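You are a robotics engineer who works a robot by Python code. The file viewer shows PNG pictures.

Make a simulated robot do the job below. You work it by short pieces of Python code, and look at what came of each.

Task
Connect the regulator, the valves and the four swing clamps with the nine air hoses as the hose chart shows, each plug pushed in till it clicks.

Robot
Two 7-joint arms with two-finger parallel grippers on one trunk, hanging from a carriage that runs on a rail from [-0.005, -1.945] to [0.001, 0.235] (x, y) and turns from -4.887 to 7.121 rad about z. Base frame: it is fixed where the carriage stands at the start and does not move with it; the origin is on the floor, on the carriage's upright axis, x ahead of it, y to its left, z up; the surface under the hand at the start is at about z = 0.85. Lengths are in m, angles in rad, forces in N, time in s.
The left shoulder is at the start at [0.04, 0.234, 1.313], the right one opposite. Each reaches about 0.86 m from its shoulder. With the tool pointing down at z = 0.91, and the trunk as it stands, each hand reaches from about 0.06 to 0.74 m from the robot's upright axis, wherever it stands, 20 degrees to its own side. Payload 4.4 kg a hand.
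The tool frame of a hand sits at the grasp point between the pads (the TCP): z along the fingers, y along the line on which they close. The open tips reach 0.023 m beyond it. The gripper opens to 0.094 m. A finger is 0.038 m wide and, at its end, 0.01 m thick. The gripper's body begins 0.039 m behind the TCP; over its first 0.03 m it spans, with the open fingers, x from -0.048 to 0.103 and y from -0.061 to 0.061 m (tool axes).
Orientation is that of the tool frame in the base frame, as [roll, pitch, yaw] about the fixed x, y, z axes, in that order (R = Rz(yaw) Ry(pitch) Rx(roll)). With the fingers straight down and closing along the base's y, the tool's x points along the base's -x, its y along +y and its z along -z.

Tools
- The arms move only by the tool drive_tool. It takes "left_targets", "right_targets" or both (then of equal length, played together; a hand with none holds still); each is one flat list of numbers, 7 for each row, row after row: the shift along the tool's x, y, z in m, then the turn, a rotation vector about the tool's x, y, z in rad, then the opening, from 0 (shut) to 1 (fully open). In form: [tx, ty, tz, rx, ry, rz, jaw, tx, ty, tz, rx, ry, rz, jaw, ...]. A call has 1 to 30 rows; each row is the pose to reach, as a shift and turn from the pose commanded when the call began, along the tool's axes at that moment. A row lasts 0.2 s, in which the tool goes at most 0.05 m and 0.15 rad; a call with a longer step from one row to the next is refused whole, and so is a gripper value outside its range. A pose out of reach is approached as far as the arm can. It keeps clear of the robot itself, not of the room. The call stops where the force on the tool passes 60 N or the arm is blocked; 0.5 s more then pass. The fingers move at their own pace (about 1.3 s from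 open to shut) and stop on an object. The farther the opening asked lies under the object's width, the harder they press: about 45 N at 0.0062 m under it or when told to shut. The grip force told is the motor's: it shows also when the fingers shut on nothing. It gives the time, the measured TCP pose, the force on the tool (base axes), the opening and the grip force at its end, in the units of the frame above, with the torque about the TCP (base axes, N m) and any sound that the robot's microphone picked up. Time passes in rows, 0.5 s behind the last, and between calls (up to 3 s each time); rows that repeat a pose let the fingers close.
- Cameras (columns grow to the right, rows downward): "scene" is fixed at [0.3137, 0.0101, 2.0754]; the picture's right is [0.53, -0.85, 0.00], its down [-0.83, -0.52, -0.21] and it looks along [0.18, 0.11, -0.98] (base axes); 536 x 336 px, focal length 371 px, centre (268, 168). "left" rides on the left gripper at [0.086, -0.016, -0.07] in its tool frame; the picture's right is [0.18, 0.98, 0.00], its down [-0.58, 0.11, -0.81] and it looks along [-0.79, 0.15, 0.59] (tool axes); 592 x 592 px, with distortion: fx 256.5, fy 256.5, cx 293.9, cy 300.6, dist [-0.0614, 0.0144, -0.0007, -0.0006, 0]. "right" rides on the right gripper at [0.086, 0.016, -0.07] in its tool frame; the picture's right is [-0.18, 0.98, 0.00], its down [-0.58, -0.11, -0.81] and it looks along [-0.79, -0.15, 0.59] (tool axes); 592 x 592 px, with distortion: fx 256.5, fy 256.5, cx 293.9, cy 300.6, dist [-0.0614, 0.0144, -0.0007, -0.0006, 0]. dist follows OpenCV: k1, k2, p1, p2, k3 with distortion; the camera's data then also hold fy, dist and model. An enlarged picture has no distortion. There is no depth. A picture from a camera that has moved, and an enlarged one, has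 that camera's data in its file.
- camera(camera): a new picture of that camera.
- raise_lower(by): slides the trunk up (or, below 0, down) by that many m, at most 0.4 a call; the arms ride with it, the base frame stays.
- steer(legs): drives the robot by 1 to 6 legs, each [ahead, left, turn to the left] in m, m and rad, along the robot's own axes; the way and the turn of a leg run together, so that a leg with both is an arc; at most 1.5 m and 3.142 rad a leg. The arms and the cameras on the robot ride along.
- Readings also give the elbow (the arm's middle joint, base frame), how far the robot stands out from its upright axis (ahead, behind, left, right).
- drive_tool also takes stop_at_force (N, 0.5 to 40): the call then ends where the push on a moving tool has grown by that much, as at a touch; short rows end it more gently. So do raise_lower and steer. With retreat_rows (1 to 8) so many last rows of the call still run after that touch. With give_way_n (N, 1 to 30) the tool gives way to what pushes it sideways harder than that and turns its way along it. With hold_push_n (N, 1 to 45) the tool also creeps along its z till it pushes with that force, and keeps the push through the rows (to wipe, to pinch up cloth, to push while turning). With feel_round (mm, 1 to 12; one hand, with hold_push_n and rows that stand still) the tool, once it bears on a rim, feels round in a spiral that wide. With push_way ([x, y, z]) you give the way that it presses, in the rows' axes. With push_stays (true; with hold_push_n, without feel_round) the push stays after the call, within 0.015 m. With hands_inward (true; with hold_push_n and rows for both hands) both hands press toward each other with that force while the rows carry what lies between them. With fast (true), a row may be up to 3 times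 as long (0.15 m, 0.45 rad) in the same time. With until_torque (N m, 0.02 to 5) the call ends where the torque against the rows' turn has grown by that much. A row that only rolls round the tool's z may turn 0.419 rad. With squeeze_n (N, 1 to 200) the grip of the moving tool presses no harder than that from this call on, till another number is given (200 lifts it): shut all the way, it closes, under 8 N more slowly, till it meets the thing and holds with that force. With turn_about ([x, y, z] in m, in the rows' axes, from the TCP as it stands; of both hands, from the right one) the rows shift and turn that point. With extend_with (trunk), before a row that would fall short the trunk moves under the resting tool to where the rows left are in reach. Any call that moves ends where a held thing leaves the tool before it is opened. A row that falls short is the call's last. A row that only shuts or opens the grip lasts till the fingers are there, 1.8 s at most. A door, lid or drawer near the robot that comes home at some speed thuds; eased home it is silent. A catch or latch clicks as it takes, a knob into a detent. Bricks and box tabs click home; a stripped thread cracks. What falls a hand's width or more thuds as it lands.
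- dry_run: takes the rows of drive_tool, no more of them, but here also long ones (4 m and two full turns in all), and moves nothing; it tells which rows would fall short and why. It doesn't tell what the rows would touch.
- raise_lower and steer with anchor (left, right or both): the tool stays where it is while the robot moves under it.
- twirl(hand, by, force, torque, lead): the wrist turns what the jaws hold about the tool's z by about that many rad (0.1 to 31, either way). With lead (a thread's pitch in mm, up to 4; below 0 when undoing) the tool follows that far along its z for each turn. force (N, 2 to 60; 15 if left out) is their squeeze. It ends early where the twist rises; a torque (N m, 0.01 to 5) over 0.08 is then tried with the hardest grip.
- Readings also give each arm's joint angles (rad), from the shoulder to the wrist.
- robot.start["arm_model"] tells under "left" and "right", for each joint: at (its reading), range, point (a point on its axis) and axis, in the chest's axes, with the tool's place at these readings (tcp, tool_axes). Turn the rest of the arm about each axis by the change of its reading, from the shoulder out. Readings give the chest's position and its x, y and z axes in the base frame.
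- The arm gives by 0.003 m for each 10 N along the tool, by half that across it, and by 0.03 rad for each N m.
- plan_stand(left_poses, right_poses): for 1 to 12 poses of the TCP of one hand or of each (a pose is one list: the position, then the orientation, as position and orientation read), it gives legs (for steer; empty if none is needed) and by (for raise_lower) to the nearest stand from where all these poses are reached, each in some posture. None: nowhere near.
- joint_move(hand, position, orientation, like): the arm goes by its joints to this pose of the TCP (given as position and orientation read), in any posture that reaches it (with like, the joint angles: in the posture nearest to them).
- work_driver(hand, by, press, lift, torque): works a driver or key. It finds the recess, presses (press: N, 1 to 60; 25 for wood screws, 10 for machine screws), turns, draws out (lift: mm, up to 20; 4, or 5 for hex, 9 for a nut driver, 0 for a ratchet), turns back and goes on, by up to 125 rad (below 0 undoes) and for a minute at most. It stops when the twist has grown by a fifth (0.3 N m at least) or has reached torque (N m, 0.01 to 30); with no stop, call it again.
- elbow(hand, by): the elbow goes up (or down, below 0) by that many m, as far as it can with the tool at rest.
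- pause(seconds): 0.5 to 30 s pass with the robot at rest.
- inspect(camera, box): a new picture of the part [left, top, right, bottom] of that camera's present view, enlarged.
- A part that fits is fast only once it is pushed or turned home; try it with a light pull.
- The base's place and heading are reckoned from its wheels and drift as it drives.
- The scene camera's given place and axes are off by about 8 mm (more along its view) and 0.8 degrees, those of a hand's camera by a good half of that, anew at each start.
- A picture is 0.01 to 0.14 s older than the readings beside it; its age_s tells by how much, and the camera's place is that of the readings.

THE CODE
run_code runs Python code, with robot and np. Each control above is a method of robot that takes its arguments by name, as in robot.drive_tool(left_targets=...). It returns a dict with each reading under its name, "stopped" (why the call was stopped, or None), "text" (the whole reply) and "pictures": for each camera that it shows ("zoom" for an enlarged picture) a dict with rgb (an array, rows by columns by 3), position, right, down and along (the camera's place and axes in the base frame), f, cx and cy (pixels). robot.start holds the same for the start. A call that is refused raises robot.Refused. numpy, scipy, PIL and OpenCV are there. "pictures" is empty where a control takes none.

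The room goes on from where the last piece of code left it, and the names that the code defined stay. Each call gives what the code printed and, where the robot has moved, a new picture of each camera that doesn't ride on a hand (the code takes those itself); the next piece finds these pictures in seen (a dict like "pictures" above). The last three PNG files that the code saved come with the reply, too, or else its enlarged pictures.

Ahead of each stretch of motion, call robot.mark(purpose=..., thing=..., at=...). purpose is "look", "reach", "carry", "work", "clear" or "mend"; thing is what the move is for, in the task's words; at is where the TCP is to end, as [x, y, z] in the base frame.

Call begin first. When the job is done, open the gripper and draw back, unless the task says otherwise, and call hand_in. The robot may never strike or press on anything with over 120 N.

Request:
begin()

```text
The code runs in /workdir/runs/start0.
time_s: 0.0
left_position: [0.5335, 0.3191, 1.4179]
left_orientation: [-3.141, 0.001, -3.14]
left_wrist_force: [0.4, 0.2, 0.6]
left_ft_torque: [0.01, -0.01, 0.0]
left_opening: 0.094
left_grasp_force: 0.0
left_joint angles: [2.011, 0.813, -1.478, 1.443, 1.84, -2.011, 0.707]
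left_elbow: [0.2909, 0.4838, 1.4368]
right_position: [0.5604, -0.1382, 1.4221]
right_orientation: [-3.141, -0.001, 3.14]
right_wrist_force: [-0.3, -0.6, 0.2]
right_ft_torque: [0.01, -0.01, 0.01]
right_opening: 0.094
right_grasp_force: 0.0
right_joint angles: [1.915, 0.428, -1.332, 1.312, -1.344, 2.011, -2.168]
right_elbow: [0.37, -0.3628, 1.4378]
trunk travel left (down, up): [-0.45, 0.32]
robot x, y, heading: [0.0003, -0.003, -0.002]
stands out: [0.613, 0.094, 0.558, 0.441]
chest position: [-0.0004, -0.0003, 1.3131]
chest axes: [[1.0, 0.0, 0.0], [0.0, 1.0, 0.0], [0.0, 0.0, 1.0]]
at 0 s; pictures: scene
```

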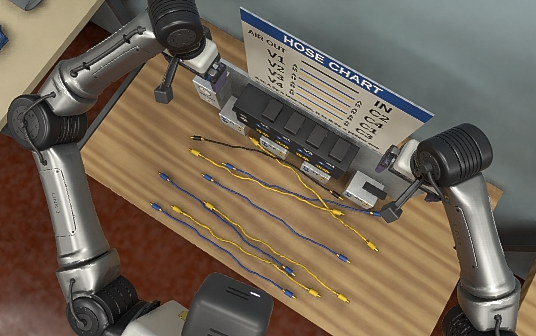

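```python
from PIL import Image
import cv2
def save(p,name): Image.fromarray(p['rgb']).save(name)
print(robot.start.keys())
r=robot.inspect(camera='scene',box=[225,0,445,160]); save(r['pictures']['zoom'],'a.png'); print(r['text'])
r=robot.camera(camera='left'); save(r['pictures']['left'],'b.png'); print(r['text']); pl=r['pictures']['left']
r=robot.camera(camera='right'); save(r['pictures']['right'],'c.png'); pr=r['pictures']['right']
print({k:v for k,v in pl.items() if k!='rgb'})
print({k:v for k,v in pr.items() if k!='rgb'})
print(robot.start['arm_model'])
```

```text
dict_keys(['stopped', 'text', 'time_s', 'left_position', 'left_orientation', 'left_wrist_force', 'left_ft_torque', 'left_opening', 'left_grasp_force', 'left_joint angles', 'left_elbow', 'right_position', 'right_orientation', 'right_wrist_force', 'right_ft_torque', 'right_opening', 'right_grasp_force', 'right_joint angles', 'right_elbow', 'trunk travel left (down, up)', 'robot x, y, heading', 'stands out', 'chest position', 'chest axes', 'pictures', 'arm_model'])
2.10 times; it has an f, cx and cy of its own
taken
{'position': array([0.4471, 0.3037, 1.4874]), 'right': array([-0.1873,  0.9823,  0.001 ]), 'down': array([0.5801, 0.1099, 0.807 ]), 'along': array([ 0.7927,  0.1518, -0.5904]), 'f': 256.5, 'cx': 293.9, 'cy': 300.6, 'fy': 256.5, 'dist': array([-0.0614,  0.0144, -0.0007, -0.0006,  0.    ]), 'model': 'radial', 'age_s': 0.029}
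{'position': array([ 0.4722, -0.1201,  1.4903]), 'right': array([1.850e-01, 9.828e-01, 4.000e-04]), 'down': array([ 0.5819, -0.1098,  0.8058]), 'along': array([ 0.7919, -0.1488, -0.5922]), 'f': 256.5, 'cx': 293.9, 'cy': 300.6, 'fy': 256.5, 'dist': array([-0.0614,  0.0144, -0.0007, -0.0006,  0.    ]), 'model': 'radial', 'age_s': 0.035}
{'left': {'at': [2.00992, 0.81297, -1.47777, 1.44391, 1.8401, -2.0101, 0.70703], 'range': [[-1.15192, 2.96706], [-0.40143, 2.56563], [-2.56563, 2.56563], [0.03491, 2.51327], [-2.86234, 2.86234], [-2.00713, 2.00713], [-3.00197, 3.00197]], 'point': [[0.04, 0.1614, 0.0], [0.04, 0.2343, 0.0], [0.1099, 0.316, 0.0329], [0.2922, 0.485, 0.1217], [0.3808, 0.4491, 0.1735], [0.5333, 0.3192, 0.2677], [0.5333, 0.3191, 0.2127]], 'axis': [[0.0, -1.0, 0.0], [-0.4252, 0.0, 0.9051], [-0.6221, -0.7264, -0.2923], [0.4844, -0.0638, -0.8725], [-0.6889, 0.5869, -0.4254], [-0.6487, -0.761, 0.0005], [0.0002, 0.0005, 1.0]], 'slides': [False, False, False, False, False, False, False], 'tcp': [0.5333, 0.3191, 0.1057], 'tool_axes': [[-1.0, -0.0012, 0.0002], [-0.0012, 1.0, -0.0005], [-0.0002, -0.0005, -1.0]]}, 'right': {'at': [1.91375, 0.42813, -1.33099, 1.31231, -1.34355, 2.00992, -2.16752], 'range': [[-1.15192, 2.96706], [-0.40143, 2.56563], [-2.56563, 2.56563], [0.03491, 2.51327], [-2.86234, 2.86234], [-2.00713, 2.00713], [-3.00197, 3.00197]], 'point': [[0.04, -0.1614, 0.0], [0.04, -0.2344, 0.0], [0.1363, -0.281, 0.0344], [0.3702, -0.3622, 0.1258], [0.4467, -0.3039, 0.1766], [0.5594, -0.1383, 0.2708], [0.5594, -0.1383, 0.2158]], 'axis': [[0.0, -1.0, 0.0], [0.3363, 0.0, -0.9417], [0.8567, -0.4152, 0.306], [-0.4196, -0.2161, 0.8816], [0.509, 0.7482, 0.4256], [-0.8268, 0.5625, 0.0], [0.0003, 0.0004, -1.0]], 'slides': [False, False, False, False, False, False, False], 'tcp':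 [0.5594, -0.1382, 0.1088], 'tool_axes': [[-1.0, 0.0006, -0.0003], [0.0006, 1.0, 0.0004], [0.0003, 0.0004, -1.0]]}}
at 0 s; pictures: a.png, b.png, c.png
```

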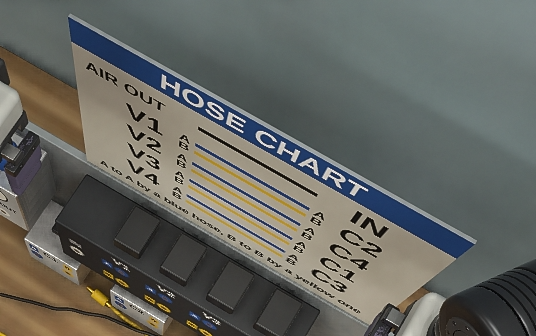

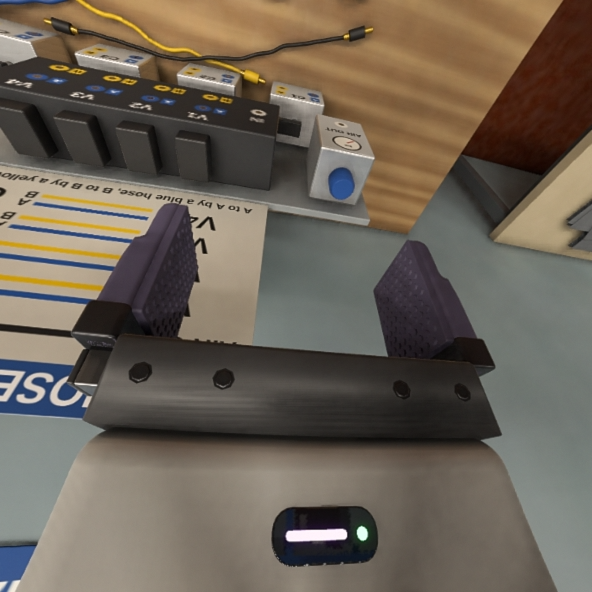

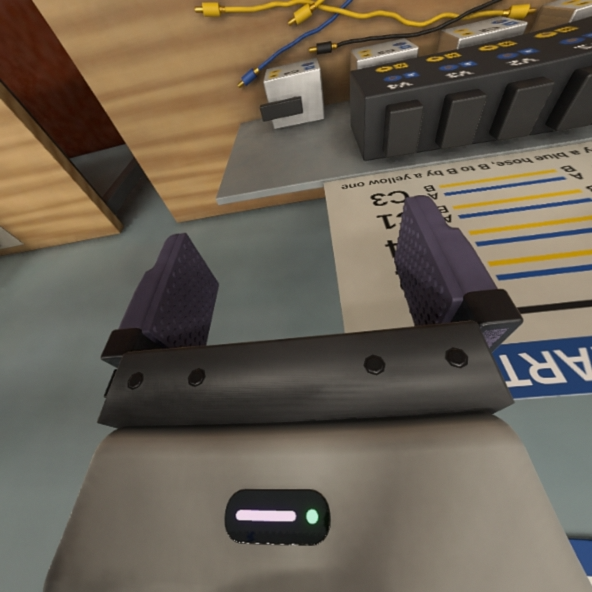

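```python
def zoom(cam,box,name=None,rot=False):
    r=robot.inspect(camera=cam,box=box); p=r['pictures']['zoom']
    if name:
        Image.fromarray(p['rgb']).save(name)
    return p
z1=zoom('scene',[180,60,300,160],'a.png')
z2=zoom('scene',[270,120,400,230],'b.png')
z3=zoom('scene',[130,120,400,320],'c.png')
for z in (z1,z2,z3): print(z['rgb'].shape,{k:v for k,v in z.items() if k!='rgb'})
print({k:v for k,v in robot.start['pictures']['scene'].items() if k!='rgb'})
```

```text
(336, 536, 3) {'position': array([0.3137, 0.0101, 2.0754]), 'right': array([ 0.5315, -0.8471,  0.    ]), 'down': array([-0.8286, -0.5199, -0.2076]), 'along': array([ 0.1758,  0.1103, -0.9782]), 'f': 1246.3, 'cx': 362.1, 'cy': 362.9, 'age_s': 0.101}
(336, 536, 3) {'position': array([0.3137, 0.0101, 2.0754]), 'right': array([ 0.5315, -0.8471,  0.    ]), 'down': array([-0.8286, -0.5199, -0.2076]), 'along': array([ 0.1758,  0.1103, -0.9782]), 'f': 1133.0, 'cx': 63.3, 'cy': 146.6, 'age_s': 0.101}
(336, 536, 3) {'position': array([0.3137, 0.0101, 2.0754]), 'right': array([ 0.5315, -0.8471,  0.    ]), 'down': array([-0.8286, -0.5199, -0.2076]), 'along': array([ 0.1758,  0.1103, -0.9782]), 'f': 623.1, 'cx': 273.0, 'cy': 80.6, 'age_s': 0.101}
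{'position': array([0.3137, 0.0101, 2.0754]), 'right': array([ 0.5315, -0.8471,  0.    ]), 'down': array([-0.8286, -0.5199, -0.2076]), 'along': array([ 0.1758,  0.1103, -0.9782]), 'f': 370.9, 'cx': 268.0, 'cy': 168.0, 'age_s': 0.101}
at 0 s; pictures: a.png, b.png, c.png
```

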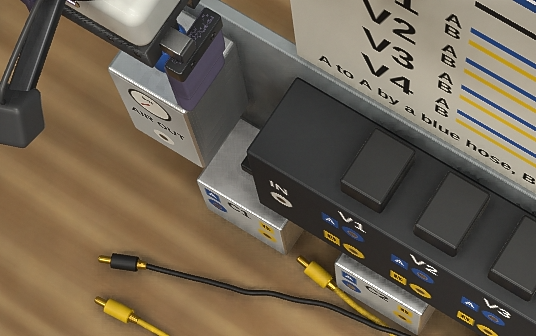

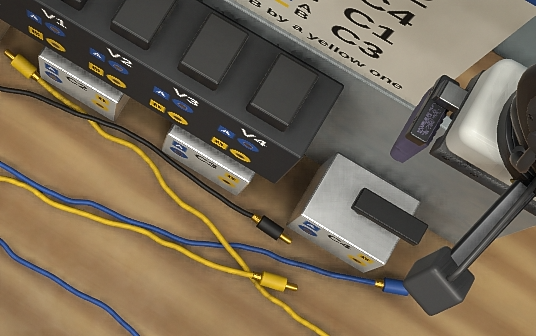

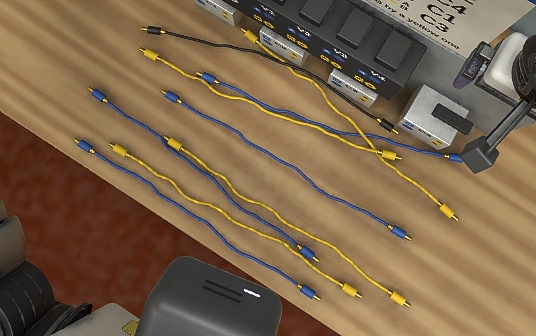

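```python
z4=zoom('left',[190,20,390,220],'a.png')
z5=zoom('left',[0,0,200,200],'b.png')
z6=zoom('right',[230,0,430,200],'c.png')
for z in (z4,z5,z6): print(z['rgb'].shape,{k:v for k,v in z.items() if k!='rgb'})
```

```text
(592, 592, 3) {'position': array([0.4471, 0.3037, 1.4874]), 'right': array([-0.1873,  0.9823,  0.001 ]), 'down': array([0.5801, 0.1099, 0.807 ]), 'along': array([ 0.7927,  0.1518, -0.5904]), 'f': 700.7, 'cx': 306.4, 'cy': 813.3, 'age_s': 0.029}
(592, 592, 3) {'position': array([0.4471, 0.3037, 1.4874]), 'right': array([-0.1873,  0.9823,  0.001 ]), 'down': array([0.5801, 0.1099, 0.807 ]), 'along': array([ 0.7927,  0.1518, -0.5904]), 'f': 696.3, 'cx': 850.3, 'cy': 869.2, 'age_s': 0.029}
(592, 592, 3) {'position': array([ 0.4722, -0.1201,  1.4903]), 'right': array([1.850e-01, 9.828e-01, 4.000e-04]), 'down': array([ 0.5819, -0.1098,  0.8058]), 'along': array([ 0.7919, -0.1488, -0.5922]), 'f': 693.3, 'cx': 190.6, 'cy': 866.3, 'age_s': 0.035}
at 0 s; pictures: a.png, b.png, c.png
```

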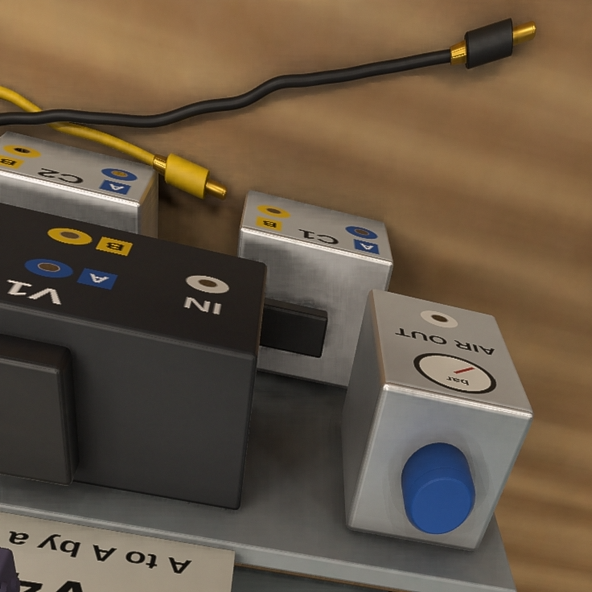

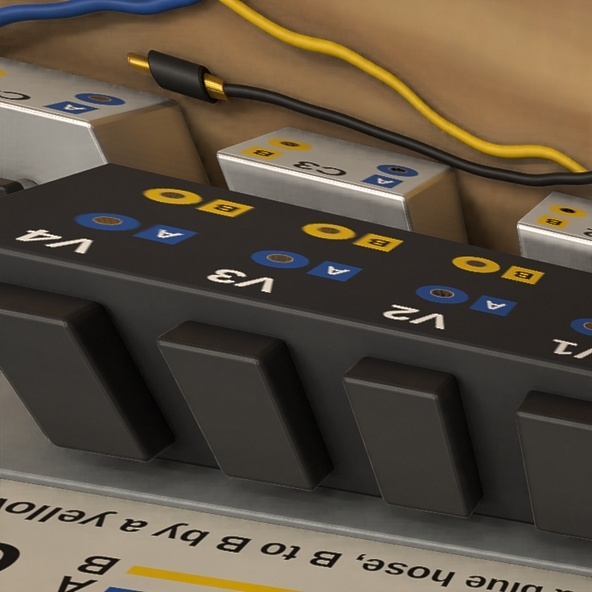

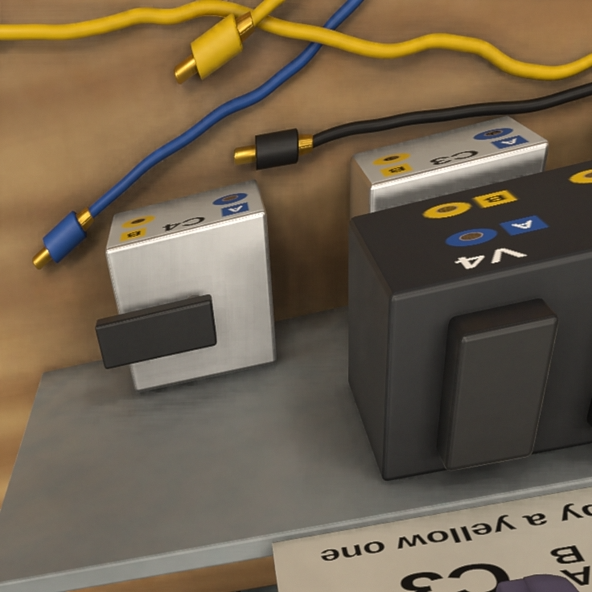

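```python
def ray(p,u,v):
    if 'dist' in p and p.get('dist') is not None and np.any(p['dist']):
        K=np.array([[p['f'],0,p['cx']],[0,p.get('fy',p['f']),p['cy']],[0,0,1.]])
        x,y=cv2.undistortPointsIter(np.array([[[u,v]]],float),K,np.array(p['dist'],float),None,None,(3,100,1e-10))[0,0]
    else:
        x=(u-p['cx'])/p['f']; y=(v-p['cy'])/p['f']
    d=np.array(p['along'])+x*np.array(p['right'])+y*np.array(p['down'])
    return np.array(p['position']),d/np.linalg.norm(d)
def proj(p,X):
    d=np.array(X)-p['position']; z=d@p['along']; x=d@p['right']/z; y=d@p['down']/z
    if p.get('dist') is not None:
        k1,k2,p1,p2,k3=p['dist']; r2=x*x+y*y; g=1+k1*r2+k2*r2*r2+k3*r2**3
        x,y=x*g+2*p1*x*y+p2*(r2+2*x*x),y*g+p1*(r2+2*y*y)+2*p2*x*y
    return np.array([p['cx']+p['f']*x,p['cy']+p['f']*y])
def tri(rays):
    A=np.zeros((3,3));b=np.zeros(3)
    for o,d in rays:
        M=np.eye(3)-np.outer(d,d);A+=M;b+=M@o
    X=np.linalg.solve(A,b)
    return X,[round(float(np.linalg.norm(np.cross(X-o,d))),4) for o,d in rays]
def onz(p,u,v,z):
    o,d=ray(p,u,v); return o+d*(z-o[2])/d[2]
np.set_printoptions(precision=4,suppress=True,linewidth=150)
print('V4A',tri([ray(z5,107,221),ray(z6,471,238),ray(z2,249,144)]))
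print('V4B',tri([ray(z5,172,196),ray(z6,446,210),ray(z2,241,163)]))
print('V4A LR',tri([ray(z5,107,221),ray(z6,471,238)]))
print('V4B LR',tri([ray(z5,172,196),ray(z6,446,210)]))
print('C3A',tri([ray(z5,397,170),ray(z6,494,134)]))
print('C3B',tri([ray(z5,290,145),ray(z6,391,160)]))
print('C4A',tri([ray(z5,100,99),ray(z6,230,199)]))
print('IN',tri([ray(z4,207,284),ray(z1,281,199)]))
print('OUT',tri([ray(z4,439,318),ray(z1,164,138)]))
print('V1A',tri([ray(z4,48,268),ray(z1,353,235)]))
print('V1B',tri([ray(z4,72,237),ray(z1,352,251)]))
print('C1A',tri([ray(z4,361,233),ray(z1,216,208)]))
print('C1B',tri([ray(z4,273,211),ray(z1,266,240)]))
print('blk plug R',tri([ray(z5,180,74),ray(z6,276,150),ray(z2,270,229)]))
print('blk plug L',tri([ray(z4,489,43),ray(z1,124,262)]))
z7=zoom('right',[400,0,592,150],'a.png')
z8=zoom('scene',[235,0,440,150],'b.png')
z9=zoom('scene',[130,110,250,230],'c.png')
```

```text
V4A (array([ 0.5858, -0.0122,  1.0659]), [0.004, 0.0061, 0.0061])
V4B (array([ 0.5841, -0.0141,  1.0136]), [0.0068, 0.0064, 0.0089])
V4A LR (array([ 0.5846, -0.0082,  1.0676]), [0.0038, 0.0038])
V4B LR (array([ 0.5847, -0.0087,  1.0168]), [0.0044, 0.0044])
C3A (array([0.585 , 0.0469, 0.8857]), [0.0046, 0.0046])
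C3B (array([ 0.5854, -0.0136,  0.8844]), [0.0049, 0.0049])
C4A (array([ 0.585 , -0.114 ,  0.8842]), [0.0054, 0.0054])
IN (array([0.5988, 0.2747, 1.0015]), [0.0025, 0.0025])
OUT (array([0.6164, 0.432 , 0.9081]), [0.004, 0.004])
V1A (array([0.5949, 0.1946, 1.0392]), [0.0029, 0.0029])
V1B (array([0.5957, 0.1966, 0.9854]), [0.0026, 0.0026])
C1A (array([0.6077, 0.379 , 0.7955]), [0.003, 0.003])
C1B (array([0.6022, 0.3091, 0.8149]), [0.0035, 0.0035])
blk plug R (array([ 0.574 , -0.0855,  0.85  ]), [0.0043, 0.007, 0.0059])
blk plug L (array([0.5035, 0.4433, 0.7572]), [0.0046, 0.0046])
at 0 s; pictures: a.png, b.png, c.png
```

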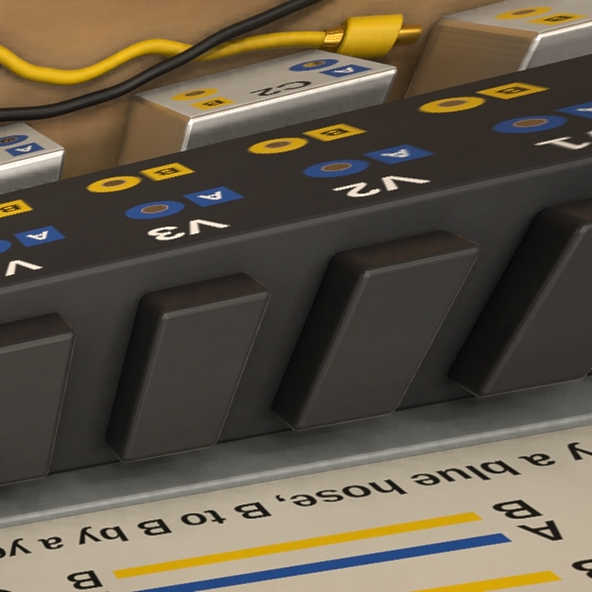

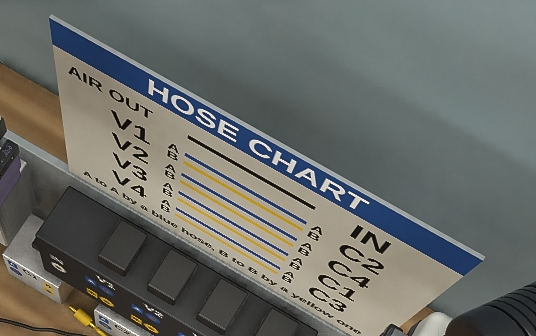

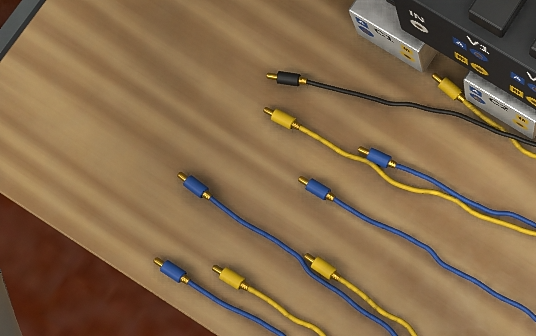

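```python
zf1=zoom('left',[60,180,260,380],'a.png')
zf2=zoom('left',[340,210,520,390],'b.png')
zp=zoom('right',[230,10,330,110],'c.png')
for z in (zf1,zf2,zp): print({k:v for k,v in z.items() if k in('f','cx','cy')})
```

```text
{'f': 716.0, 'cx': 686.7, 'cy': 356.3}
{'f': 793.0, 'cx': -143.0, 'cy': 297.1}
{'f': 1358.9, 'cx': 372.9, 'cy': 1632.2}
at 0 s; pictures: a.png, b.png, c.png
```

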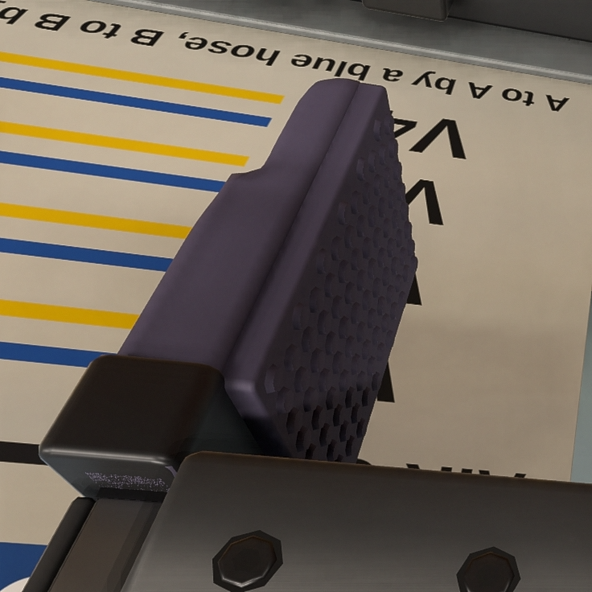

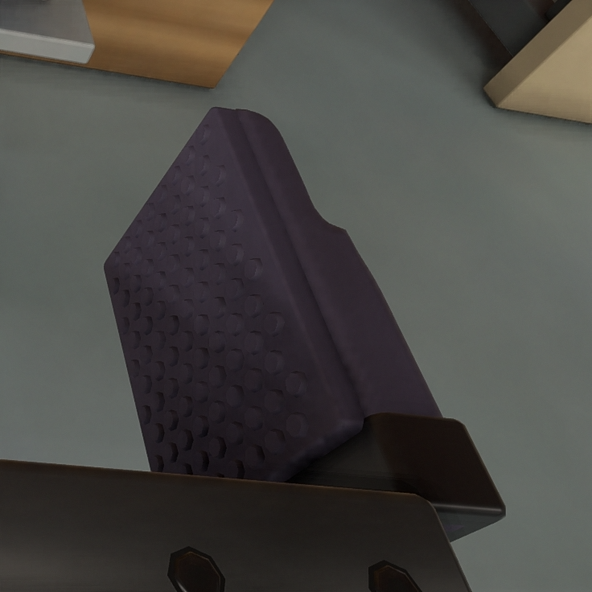

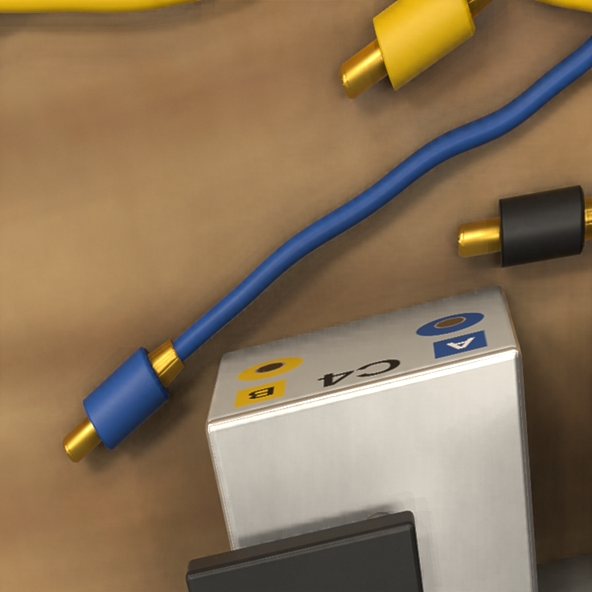

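```python
zg1=zoom('scene',[135,15,245,115],'a.png')
zg2=zoom('scene',[365,125,485,235],'b.png')
zg3=zoom('scene',[270,235,380,310],'c.png')
for z in (zg1,zg2,zg3): print({k:v for k,v in z.items() if k in('f','cx','cy')})
```

```text
{'f': 1246.3, 'cx': 530.1, 'cy': 514.1}
{'f': 1133.0, 'cx': -211.6, 'cy': 131.3}
{'f': 1661.7, 'cx': 12.6, 'cy': -300.2}
at 0 s; pictures: a.png, b.png, c.png
```

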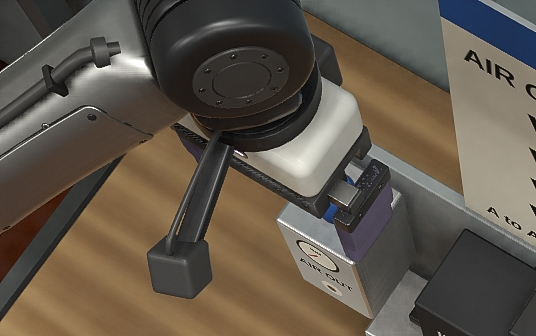

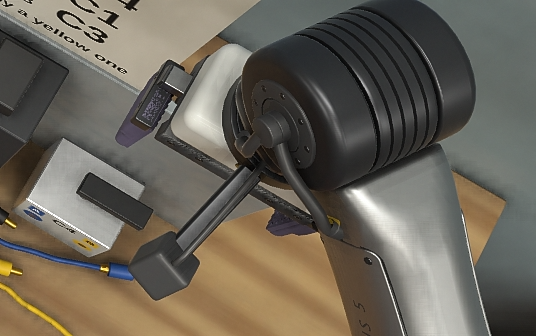

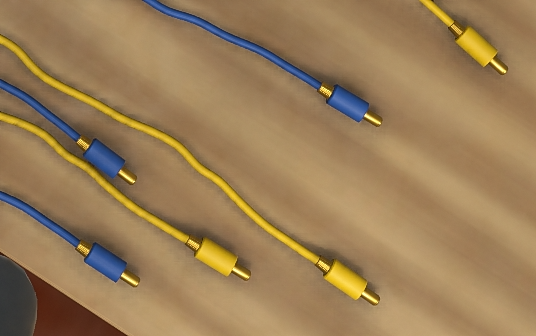

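```python
from scipy.spatial.transform import Rotation as Rot
def Rof(o): return Rot.from_euler('xyz',o).as_matrix()
S=robot.start
TL=(np.array(S['left_position']),Rof(S['left_orientation'])); TR=(np.array(S['right_position']),Rof(S['right_orientation']))
def tool_on(p,T,u,v,ax,val):
    o,d=ray(p,u,v); o=T[1].T@(o-T[0]); d=T[1].T@d
    return o+d*(val-o[ax])/d[ax]
for n,uv in dict(tipnear=(384,85),tipfar=(417,262),basenear=(262,415),far2=(358,460)).items(): print(n,tool_on(zf1,TL,*uv,1,-0.047))
for n,uv in dict(tipnear=(212,108),tipfar=(105,265),basenear=(340,435),far2=(151,470)).items(): print(n,tool_on(zf2,TL,*uv,1,0.047))
for T,p in((TL,pl),(TR,pr)):
    print(T[1].T@(p['position']-T[0]),T[1].T@p['right'],T[1].T@p['down'],T[1].T@p['along'])
z=0.86
d=lambda p,a,b:np.linalg.norm(onz(p,*a,z)-onz(p,*b,z))
print('blk body len',d(zp,(501,233),(583,221)),'dia',d(zp,(541,192),(546,261)),'stem',d(zp,(458,240),(501,233)),'stem d',d(zp,(480,220),(483,254)))
print('yel body len',d(zg3,(200,248),(234,268)),'dia',d(zg3,(224,245),(210,270)),'stem',d(zg3,(234,268),(250,277)))
```

```text
tipnear [ 0.0189 -0.047   0.0235]
tipfar [-0.0203 -0.047   0.0252]
basenear [ 0.0152 -0.047  -0.0302]
far2 [-0.0208 -0.047  -0.0166]
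tipnear [0.0234 0.047  0.0167]
tipfar [-0.0112  0.047   0.016 ]
basenear [ 0.0231  0.047  -0.0331]
far2 [-0.0119  0.047  -0.0216]
[ 0.0864 -0.0153 -0.0696] [ 0.1857  0.9826 -0.0018] [-0.5811  0.1085 -0.8065] [-0.7923  0.1509  0.5911]
[ 0.0883  0.0179 -0.0681] [-0.1834  0.9831 -0.0012] [-0.5813 -0.1094 -0.8063] [-0.7927 -0.1472  0.5915]
blk body len 0.02655241652182113 dia 0.01607370328344722 stem 0.014039541080746048 stem d 0.007966207943902712
yel body len 0.026918150337606608 dia 0.01952654101971456 stem 0.0124973295956541
at 0 s; pictures: none, as the robot has not moved
```

```python
def projN(p,X):
    d=X-p['position']; z=d@p['along']; x=d@p['right']/z; y=d@p['down']/z
    if p.get('dist') is not None:
        k1,k2,p1,p2,k3=p['dist']; r2=x*x+y*y; g=1+k1*r2+k2*r2*r2+k3*r2**3
        x,y=x*g+2*p1*x*y+p2*(r2+2*x*x),y*g+p1*(r2+2*y*y)+2*p2*x*y
    return np.stack([p['cx']+p['f']*x,p['cy']+p['f']*y],-1)
def scene_tiles(x0=130,x1=420,y0=70,y1=330):
    out=[]
    for top in range(y0,y1-40,66):
        for left in range(x0,x1-40,104):
            out.append(robot.inspect(camera='scene',box=[left,top,min(left+110,536),min(top+70,336)])['pictures']['zoom'])
    return out
def topmap(pics,z=0.858,xr=(0.18,0.68),yr=(-0.3,0.52),res=0.0006,name='a.png',grid=True):
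    xs=np.arange(xr[1],xr[0],-res); ys=np.arange(yr[1],yr[0],-res)
    X,Y=np.meshgrid(xs,ys,indexing='ij'); P=np.stack([X,Y,np.full_like(X,z)],-1)
    img=np.zeros(X.shape+(3,),np.uint8)
    for p in pics:
        uv=projN(p,P).astype(np.float32); h,w=p['rgb'].shape[:2]
        ok=(uv[...,0]>1)&(uv[...,0]<w-2)&(uv[...,1]>1)&(uv[...,1]<h-2)
        im=cv2.remap(p['rgb'],uv[...,0],uv[...,1],cv2.INTER_LINEAR); img[ok]=im[ok]
    if grid:
        img=np.ascontiguousarray(img)
        for x in np.arange(np.ceil(xr[0]*20)/20,xr[1],0.05):
            r=int(round((xr[1]-x)/res)); cv2.line(img,(0,r),(12,r),(255,255,255),1); cv2.putText(img,'%.2f'%x,(14,r+4),0,0.4,(255,255,255),1)
            for y in np.arange(np.ceil(yr[0]*20)/20,yr[1],0.05):
                c=int(round((yr[1]-y)/res)); cv2.circle(img,(c,r),1,(255,255,255),-1)
        for y in np.arange(np.ceil(yr[0]*20)/20,yr[1],0.05):
            c=int(round((yr[1]-y)/res)); cv2.putText(img,'%.2f'%y,(c-14,img.shape[0]-6),0,0.4,(255,255,255),1)
    if name: Image.fromarray(img).save(name)
    return img
tiles0=scene_tiles()
_=topmap([S['pictures']['scene']]+tiles0,name='map.png')
```

```text
at 0 s; pictures: map.png
```

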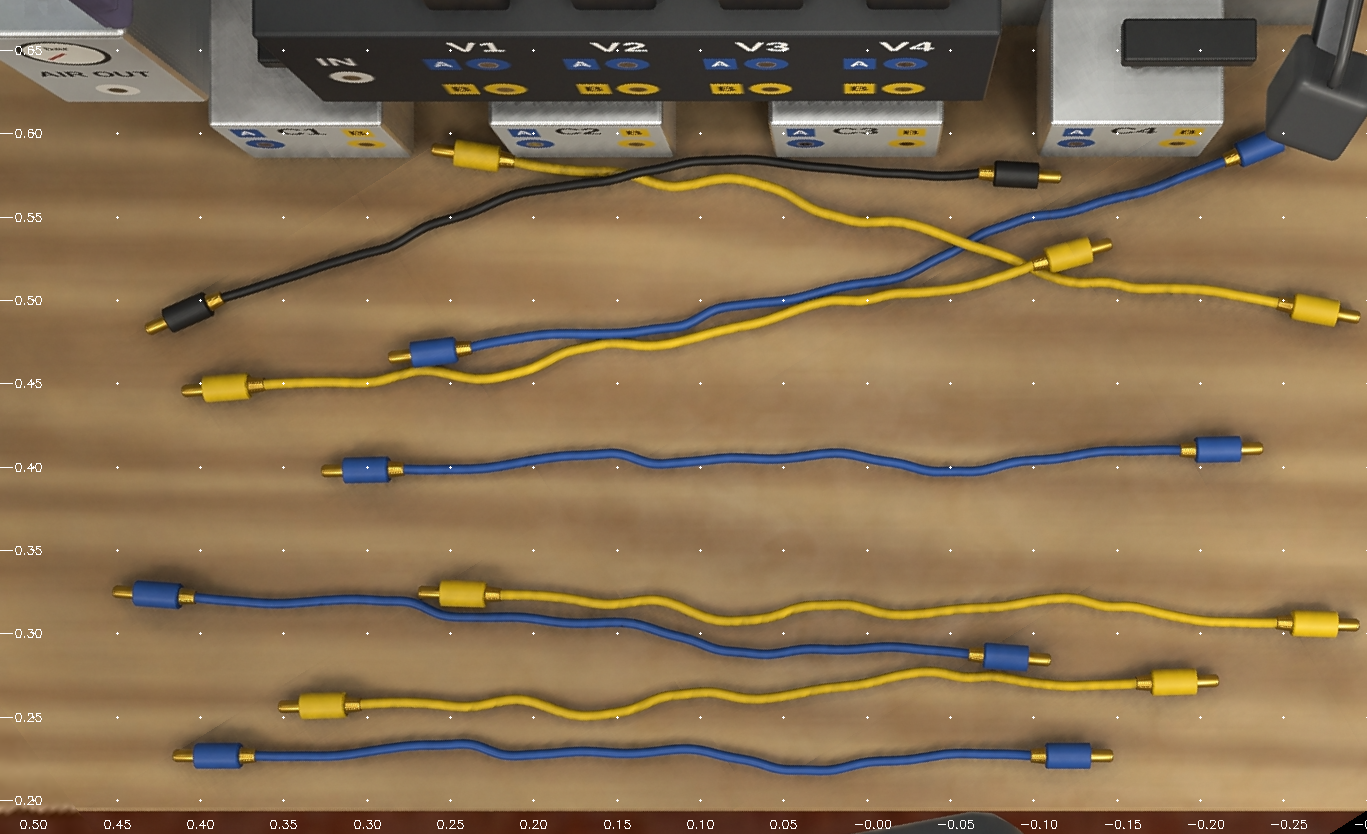

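```python
za=zoom('scene',[170,15,230,65],'a.png')
for uv in [(316,38),(333,47),(341,72),(336,85)]: print(uv,tool_on(zg1,TL,*uv,0,-0.048))
print('white corners',tool_on(zg1,TL,364,125,0,-0.025),tool_on(zg1,TL,350,92,0,-0.025),tool_on(zg1,TL,312,196,0,0.025))
print('cam box',[tool_on(zg1,TL,*uv,2,-0.07) for uv in [(150,290),(190,298),(212,280),(148,250),(208,245)]])
print('finger tip',tool_on(zg1,TL,352,262,1,-0.047),tool_on(zg1,TL,395,218,1,-0.057))
zb=zoom('scene',[315,185,375,235],'b.png')
zc=zoom('right',[250,0,370,60],'c.png')
```

```text
(316, 38) [-0.048  -0.0057 -0.0573]
(333, 47) [-0.048  -0.0168 -0.0581]
(341, 72) [-0.048  -0.0178 -0.0349]
(336, 85) [-0.048  -0.0109 -0.0156]
white corners [-0.025  -0.0495 -0.0425] [-0.025  -0.0455 -0.072 ] [ 0.025  -0.05   -0.0449]
cam box [array([ 0.1182, -0.0202, -0.07  ]), array([ 0.111 , -0.0397, -0.07  ]), array([ 0.0973, -0.0435, -0.07  ]), array([ 0.1012, -0.0069, -0.07  ]), array([ 0.083, -0.031, -0.07 ])]
finger tip [ 0.0118 -0.047   0.0712] [-0.0238 -0.057   0.0614]
at 0 s; pictures: a.png, b.png, c.png
```

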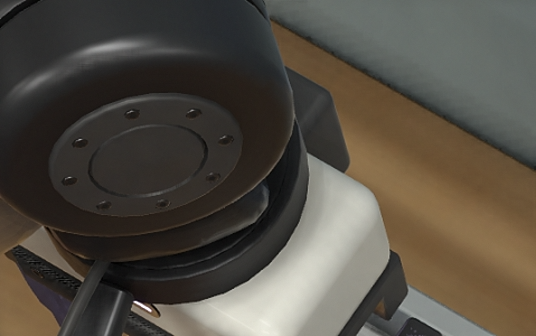

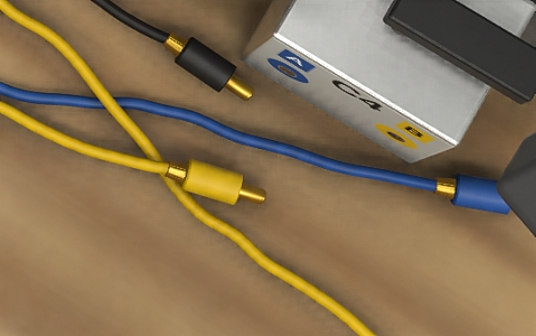

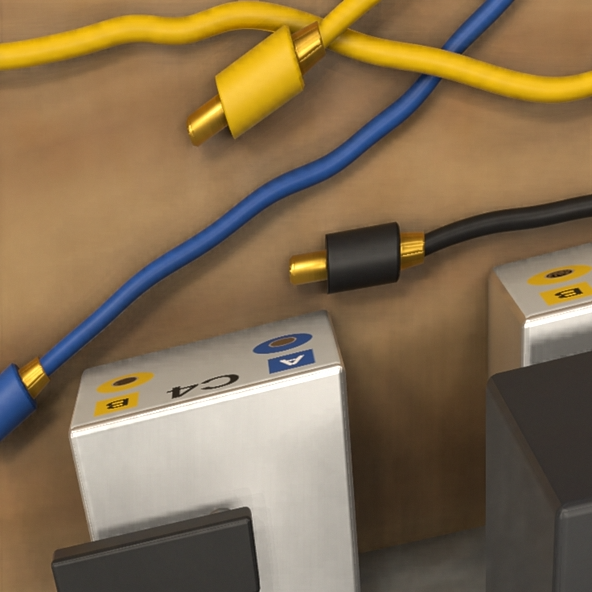

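```python
def facemap(p,x,yc,zc,hw=0.02,hh=0.02,res=0.0002):
    ys=yc-np.arange(-hw,hw+res/2,res); zs=zc-np.arange(-hh,hh+res/2,res)
    Z,Y=np.meshgrid(zs,ys,indexing='ij'); P=np.stack([np.full_like(Y,x),Y,Z],-1)
    uv=projN(p,P).astype(np.float32)
    return cv2.remap(p['rgb'],uv[...,0],uv[...,1],cv2.INTER_CUBIC),ys,zs
def zoom_at(cam,full,X,half=None):
    u,v=proj(full,X); h,w=full['rgb'].shape[:2]
    hw=half or w/12; hh=hw*h/w
    l=int(np.clip(u-hw,0,w-2*hw)); t=int(np.clip(v-hh,0,h-2*hh))
    return robot.inspect(camera=cam,box=[l,t,int(l+2*hw),int(t+2*hh)])['pictures']['zoom']
ps=S['pictures']['scene']
ims=[]
for cam,p in (('scene',zoom('scene',[175,60,395,215])),('left',zoom('left',[0,0,380,380])),('right',zoom('right',[230,0,592,362]))):
    ims.append(facemap(p,0.586,0.12,0.985,0.34,0.145,0.0007)[0])
Image.fromarray(np.vstack(ims)).save('a.png')
```

```text
at 0 s; pictures: a.png
```

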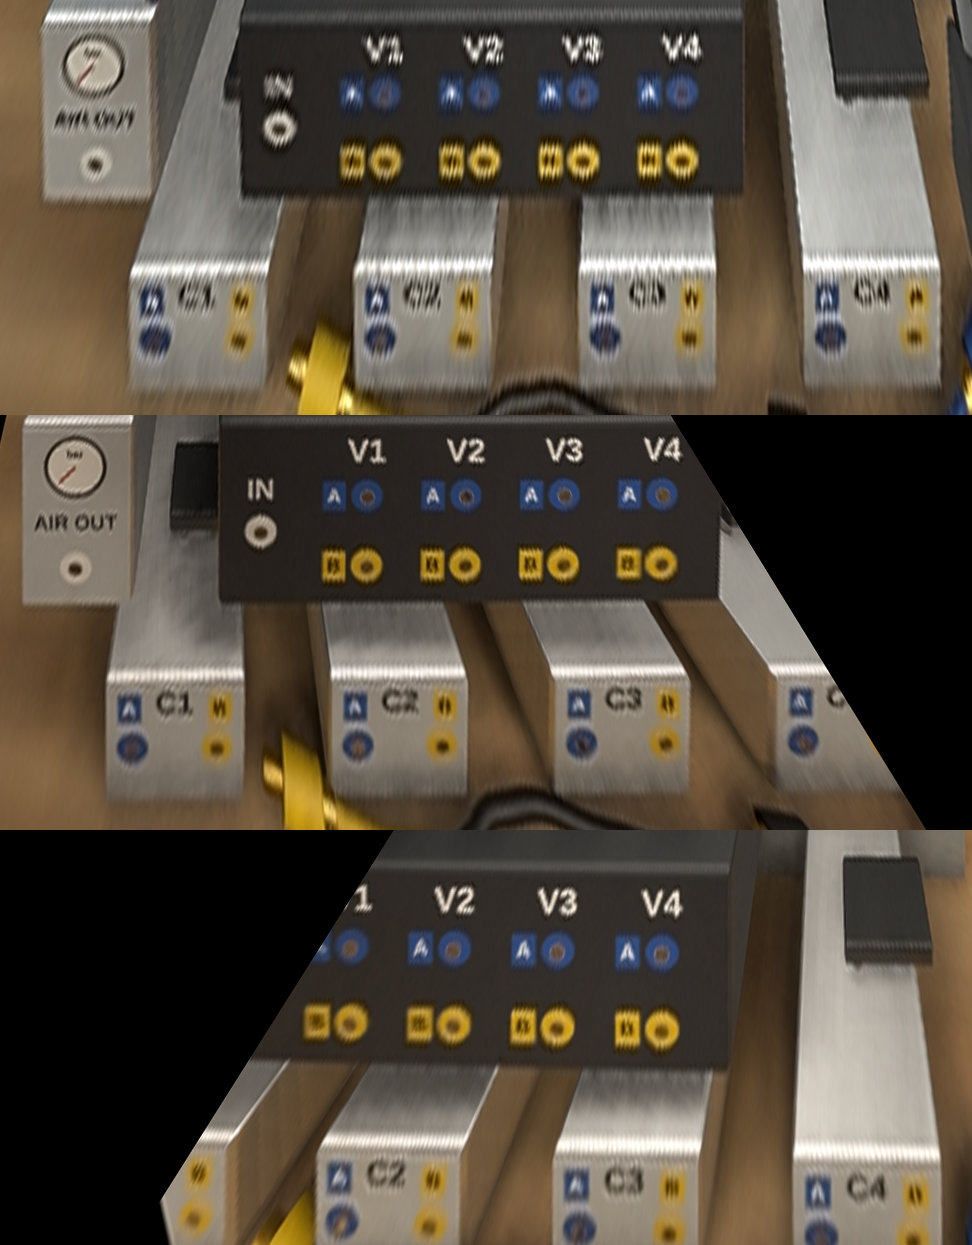

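```python
from scipy import ndimage as ndi
from scipy.optimize import least_squares, minimize
def ringfit(p,X,R=0.0113,search=0.012,res=0.0002,show=None):
    hw=R+search+0.004
    im,ys,zs=facemap(p,X[0],X[1],X[2],hw,hw,res)
    f=ndi.gaussian_filter(im.astype(np.float32),(1.5,1.5,0))
    gy=np.gradient(f,axis=0); gx=np.gradient(f,axis=1)
    n=im.shape[0]; c0=(n-1)/2; an=np.linspace(0,2*np.pi,48,endpoint=False); ca,sa=np.cos(an),np.sin(an)
    def grads(cx,cy,rx,ry):
        xx=cx[...,None]+rx*ca; yy=cy[...,None]+ry*sa
        g=np.stack([ndi.map_coordinates(gx[...,k],[yy,xx],order=1)*ca+ndi.map_coordinates(gy[...,k],[yy,xx],order=1)*sa for k in range(3)],-1)
        return g
    def score(cx,cy,rx,ry):
        g=grads(cx,cy,rx,ry); m=g.mean(-2,keepdims=True); m=m/(np.linalg.norm(m,axis=-1,keepdims=True)+1e-6)
        s=(g*m).sum(-1); return (np.sign(s)*np.sqrt(np.abs(s))).mean(-1)
    s=search/res; gxs=np.arange(-s,s+1,2.5); CX,CY=np.meshgrid(c0+gxs,c0+gxs)
    sc=score(CX,CY,R/res,R/res); i=np.unravel_index(sc.argmax(),sc.shape)
    r=minimize(lambda q:-score(np.array(q[0]),np.array(q[1]),q[2],q[3])+0.002*((q[2]-R/res)**2+(q[3]-R/res)**2),[CX[i],CY[i],R/res,R/res],method='Nelder-Mead',options=dict(initial_simplex=np.array([CX[i],CY[i],R/res,R/res])+np.vstack([np.zeros(4),2*np.eye(4)]),xatol=0.02,fatol=1e-4))
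    cx,cy,rx,ry=r.x
    Xp=np.array([X[0],ys[0]-cx*res,zs[0]-cy*res])
    if show is not None:
        v=im.copy(); cv2.ellipse(v,(int(round(cx)),int(round(cy))),(int(rx),int(ry)),0,0,360,(255,0,0),1); cv2.circle(v,(int(round(cx)),int(round(cy))),1,(255,0,0),-1); show.append(cv2.resize(v,(140,140),interpolation=cv2.INTER_AREA))
    return Xp,(rx*res,ry*res,-r.fun)
def sheet(ims,name,n=9):
    ims=list(ims)
    while len(ims)%n: ims.append(np.zeros_like(ims[0]))
    Image.fromarray(np.vstack([np.hstack(ims[i:i+n]) for i in range(0,len(ims),n)])).save(name)
def px2(u,v): return np.array([0.586,0.46-u*0.0007,1.13-v*0.0007])
G={'scene':dict(OUT=(95,164),IN=(279,129),V1A=(385,93),V2A=(484,93),V3A=(583,93),V4A=(682,93),V1B=(386,162),V2B=(484,162),V3B=(583,162),V4B=(682,162),C1A=(154,341),C1B=(239,340),C2A=(380,339),C2B=(465,339),C3A=(605,338),C3B=(690,338),C4A=(830,338),C4B=(915,337)),
'left':{k:(u,v-415) for k,(u,v) in dict(OUT=(75,569),IN=(260,531),V1A=(367,496),V2A=(466,496),V3A=(564,495),V4A=(662,495),V1B=(366,566),V2B=(465,565),V3B=(563,564),V4B=(661,564),C1A=(132,747),C1B=(217,747),C2A=(358,745),C2B=(443,745),C3A=(581,744),C3B=(665,743),C4A=(803,742)).items()},
'right':{k:(u,v-830) for k,(u,v) in dict(V1A=(350,946),V2A=(453,949),V3A=(557,951),V4A=(661,953),V1B=(350,1023),V2B=(453,1025),V3B=(557,1027),V4B=(661,1030),C1B=(195,1219),C2A=(341,1223),C2B=(429,1226),C3A=(579,1230),C3B=(668,1233),C4A=(821,1238),C4B=(911,1241)).items()}}
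OBS=[]   # (cam, picture id, pose dict, unit ray in camera axes, point name, sigma rad)
def Rcam(p):
    M=np.stack([p['right'],p['down'],p['along']],1); U,_,Vt=np.linalg.svd(M); return U@Vt
def addobs(cam,pid,p,d_world,name,sig=0.0008):
    OBS.append(dict(cam=cam,pid=pid,o=np.array(p['position']),R=Rcam(p),d=Rcam(p).T@(d_world/np.linalg.norm(d_world)),name=name,sig=sig))
show=[]
for cam,full in (('scene',ps),('left',pl),('right',pr)):
    for k,uv in G[cam].items():
        X=px2(*uv); z=zoom_at(cam,full,X); Xp,info=ringfit(z,X,search=0.004,show=show)
        addobs(cam,0,z,Xp-z['position'],k,0.0004 if cam=='scene' else 0.0006); print(cam,k,Xp,np.round(info,4))
sheet(show,'a.png')
```

```text
scene OUT [0.586  0.3927 1.0154] [0.011  0.0106 3.1359]
scene IN [0.586  0.2644 1.0401] [0.011  0.0107 5.8944]
scene V1A [0.586  0.1904 1.0644] [0.011  0.0108 2.9173]
scene V2A [0.586  0.1211 1.0647] [0.011  0.0107 3.0952]
scene V3A [0.586  0.0518 1.0651] [0.0109 0.0108 3.2905]
scene V4A [ 0.586  -0.0175  1.0655] [0.011  0.0107 3.3128]
scene V1B [0.586  0.19   1.0166] [0.011  0.0107 5.2136]
scene V2B [0.586  0.1208 1.0169] [0.0109 0.0108 5.4275]
scene V3B [0.586  0.0516 1.0173] [0.0109 0.0107 5.5563]
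scene V4B [ 0.586  -0.0176  1.0177] [0.011  0.0108 5.5106]
scene C1A [0.586  0.3512 0.8916] [0.0109 0.0104 4.1318]
scene C1B [0.586  0.2922 0.8918] [0.011  0.0107 2.305 ]
scene C2A [0.586  0.1935 0.8925] [0.0109 0.0105 4.4301]
scene C2B [0.586  0.1346 0.8927] [0.011  0.0108 2.329 ]
scene C3A [0.586  0.0361 0.8933] [0.0109 0.0104 4.2654]
scene C3B [ 0.586  -0.0229  0.8935] [0.011  0.0107 2.3355]
scene C4A [ 0.586  -0.1214  0.8943] [0.0109 0.0104 4.3096]
scene C4B [ 0.586  -0.1803  0.8945] [0.011  0.0107 2.3475]
left OUT [0.586  0.4075 1.0243] [0.011  0.0108 3.2655]
left IN [0.586  0.2782 1.0497] [0.011  0.0108 6.3679]
left V1A [0.586  0.2038 1.0745] [0.0109 0.0108 3.4746]
left V2A [0.586  0.1348 1.0748] [0.0109 0.0108 3.7775]
left V3A [0.586  0.0661 1.0753] [0.0109 0.0108 4.0365]
left V4A [ 0.586  -0.0025  1.0756] [0.0108 0.0108 3.7813]
left V1B [0.586  0.2043 1.026 ] [0.0109 0.0108 5.6721]
left V2B [0.586  0.1354 1.0263] [0.0109 0.0108 5.7719]
left V3B [0.586  0.0668 1.0268] [0.0108 0.0108 5.736 ]
left V4B [ 0.586  -0.0015  1.0273] [0.0108 0.0108 5.8492]
left C1A [0.586  0.3681 0.8984] [0.0109 0.0107 4.7719]
left C1B [0.586  0.3089 0.8991] [0.011  0.0106 3.1519]
left C2A [0.586  0.2104 0.9   ] [0.0109 0.0106 4.8339]
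left C2B [0.586  0.1517 0.9006] [0.0109 0.0105 3.1984]
left C3A [0.586  0.054  0.9017] [0.0108 0.0106 4.8839]
left C3B [ 0.586  -0.0042  0.9023] [0.0108 0.0106 3.2486]
left C4A [ 0.586  -0.101   0.9032] [0.0107 0.0106 4.449 ]
right V1A [0.586  0.2137 1.0497] [0.0113 0.0117 3.1137]
right V2A [0.586  0.1421 1.0482] [0.0114 0.0118 3.3149]
right V3A [0.586  0.0698 1.0467] [0.0115 0.0119 3.5549]
right V4A [ 0.586  -0.0031  1.0452] [0.0116 0.0119 3.5966]
right V1B [0.586  0.2142 0.9967] [0.0113 0.0118 4.7923]
right V2B [0.586  0.1424 0.995 ] [0.0114 0.0119 5.1984]
right V3B [0.586  0.07   0.9933] [0.0115 0.012  5.3294]
right V4B [ 0.586  -0.003   0.9916] [0.0116 0.012  5.1693]
right C1B [0.586  0.323  0.8608] [0.0114 0.0116 2.8193]
right C2A [0.586  0.2207 0.8576] [0.0114 0.0118 4.3184]
right C2B [0.586  0.1589 0.8557] [0.0116 0.0115 2.8318]
right C3A [0.586  0.0548 0.8524] [0.0116 0.0119 4.2353]
right C3B [ 0.586  -0.0082  0.8505] [0.0117 0.0115 2.7538]
right C4A [ 0.586  -0.1143  0.847 ] [0.0118 0.0119 4.4098]
right C4B [ 0.586  -0.1784  0.845 ] [0.0119 0.0115 2.7413]
at 0 s; pictures: a.png
```

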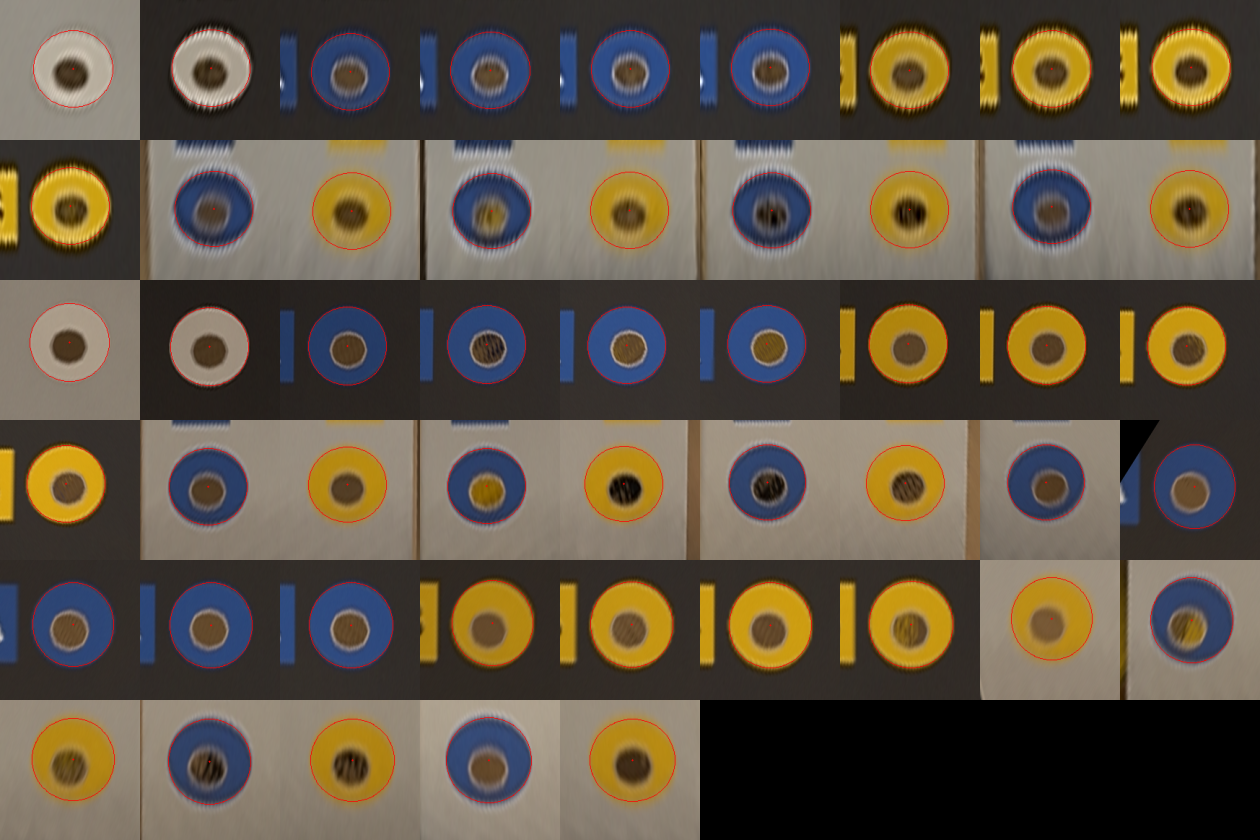

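```python
def zsq(cam,u,v,h=49):
    return robot.inspect(camera=cam,box=[int(u-h),int(v-h),int(u+h),int(v+h)])['pictures']['zoom']
FZ={('left','m'):zsq('left',185,235),('left','p'):zsq('left',400,268),('right','m'):zsq('right',195,262),('right','p'):zsq('right',408,228)}
def enh(a): return np.clip((a/255.)**0.6*255,0,255).astype(np.uint8)
sheet([enh(z['rgb']) for z in FZ.values()],'a.png',2)
SZ={('left','m'):zoom('left',[120,315,245,440]),('left','p'):zoom('left',[370,330,495,455]),('right','m'):zoom('right',[105,320,230,445]),('right','p'):zoom('right',[355,300,480,425])}
sheet([enh(z['rgb']) for z in SZ.values()],'b.png',2)
```

```text
at 0 s; pictures: a.png, b.png
```

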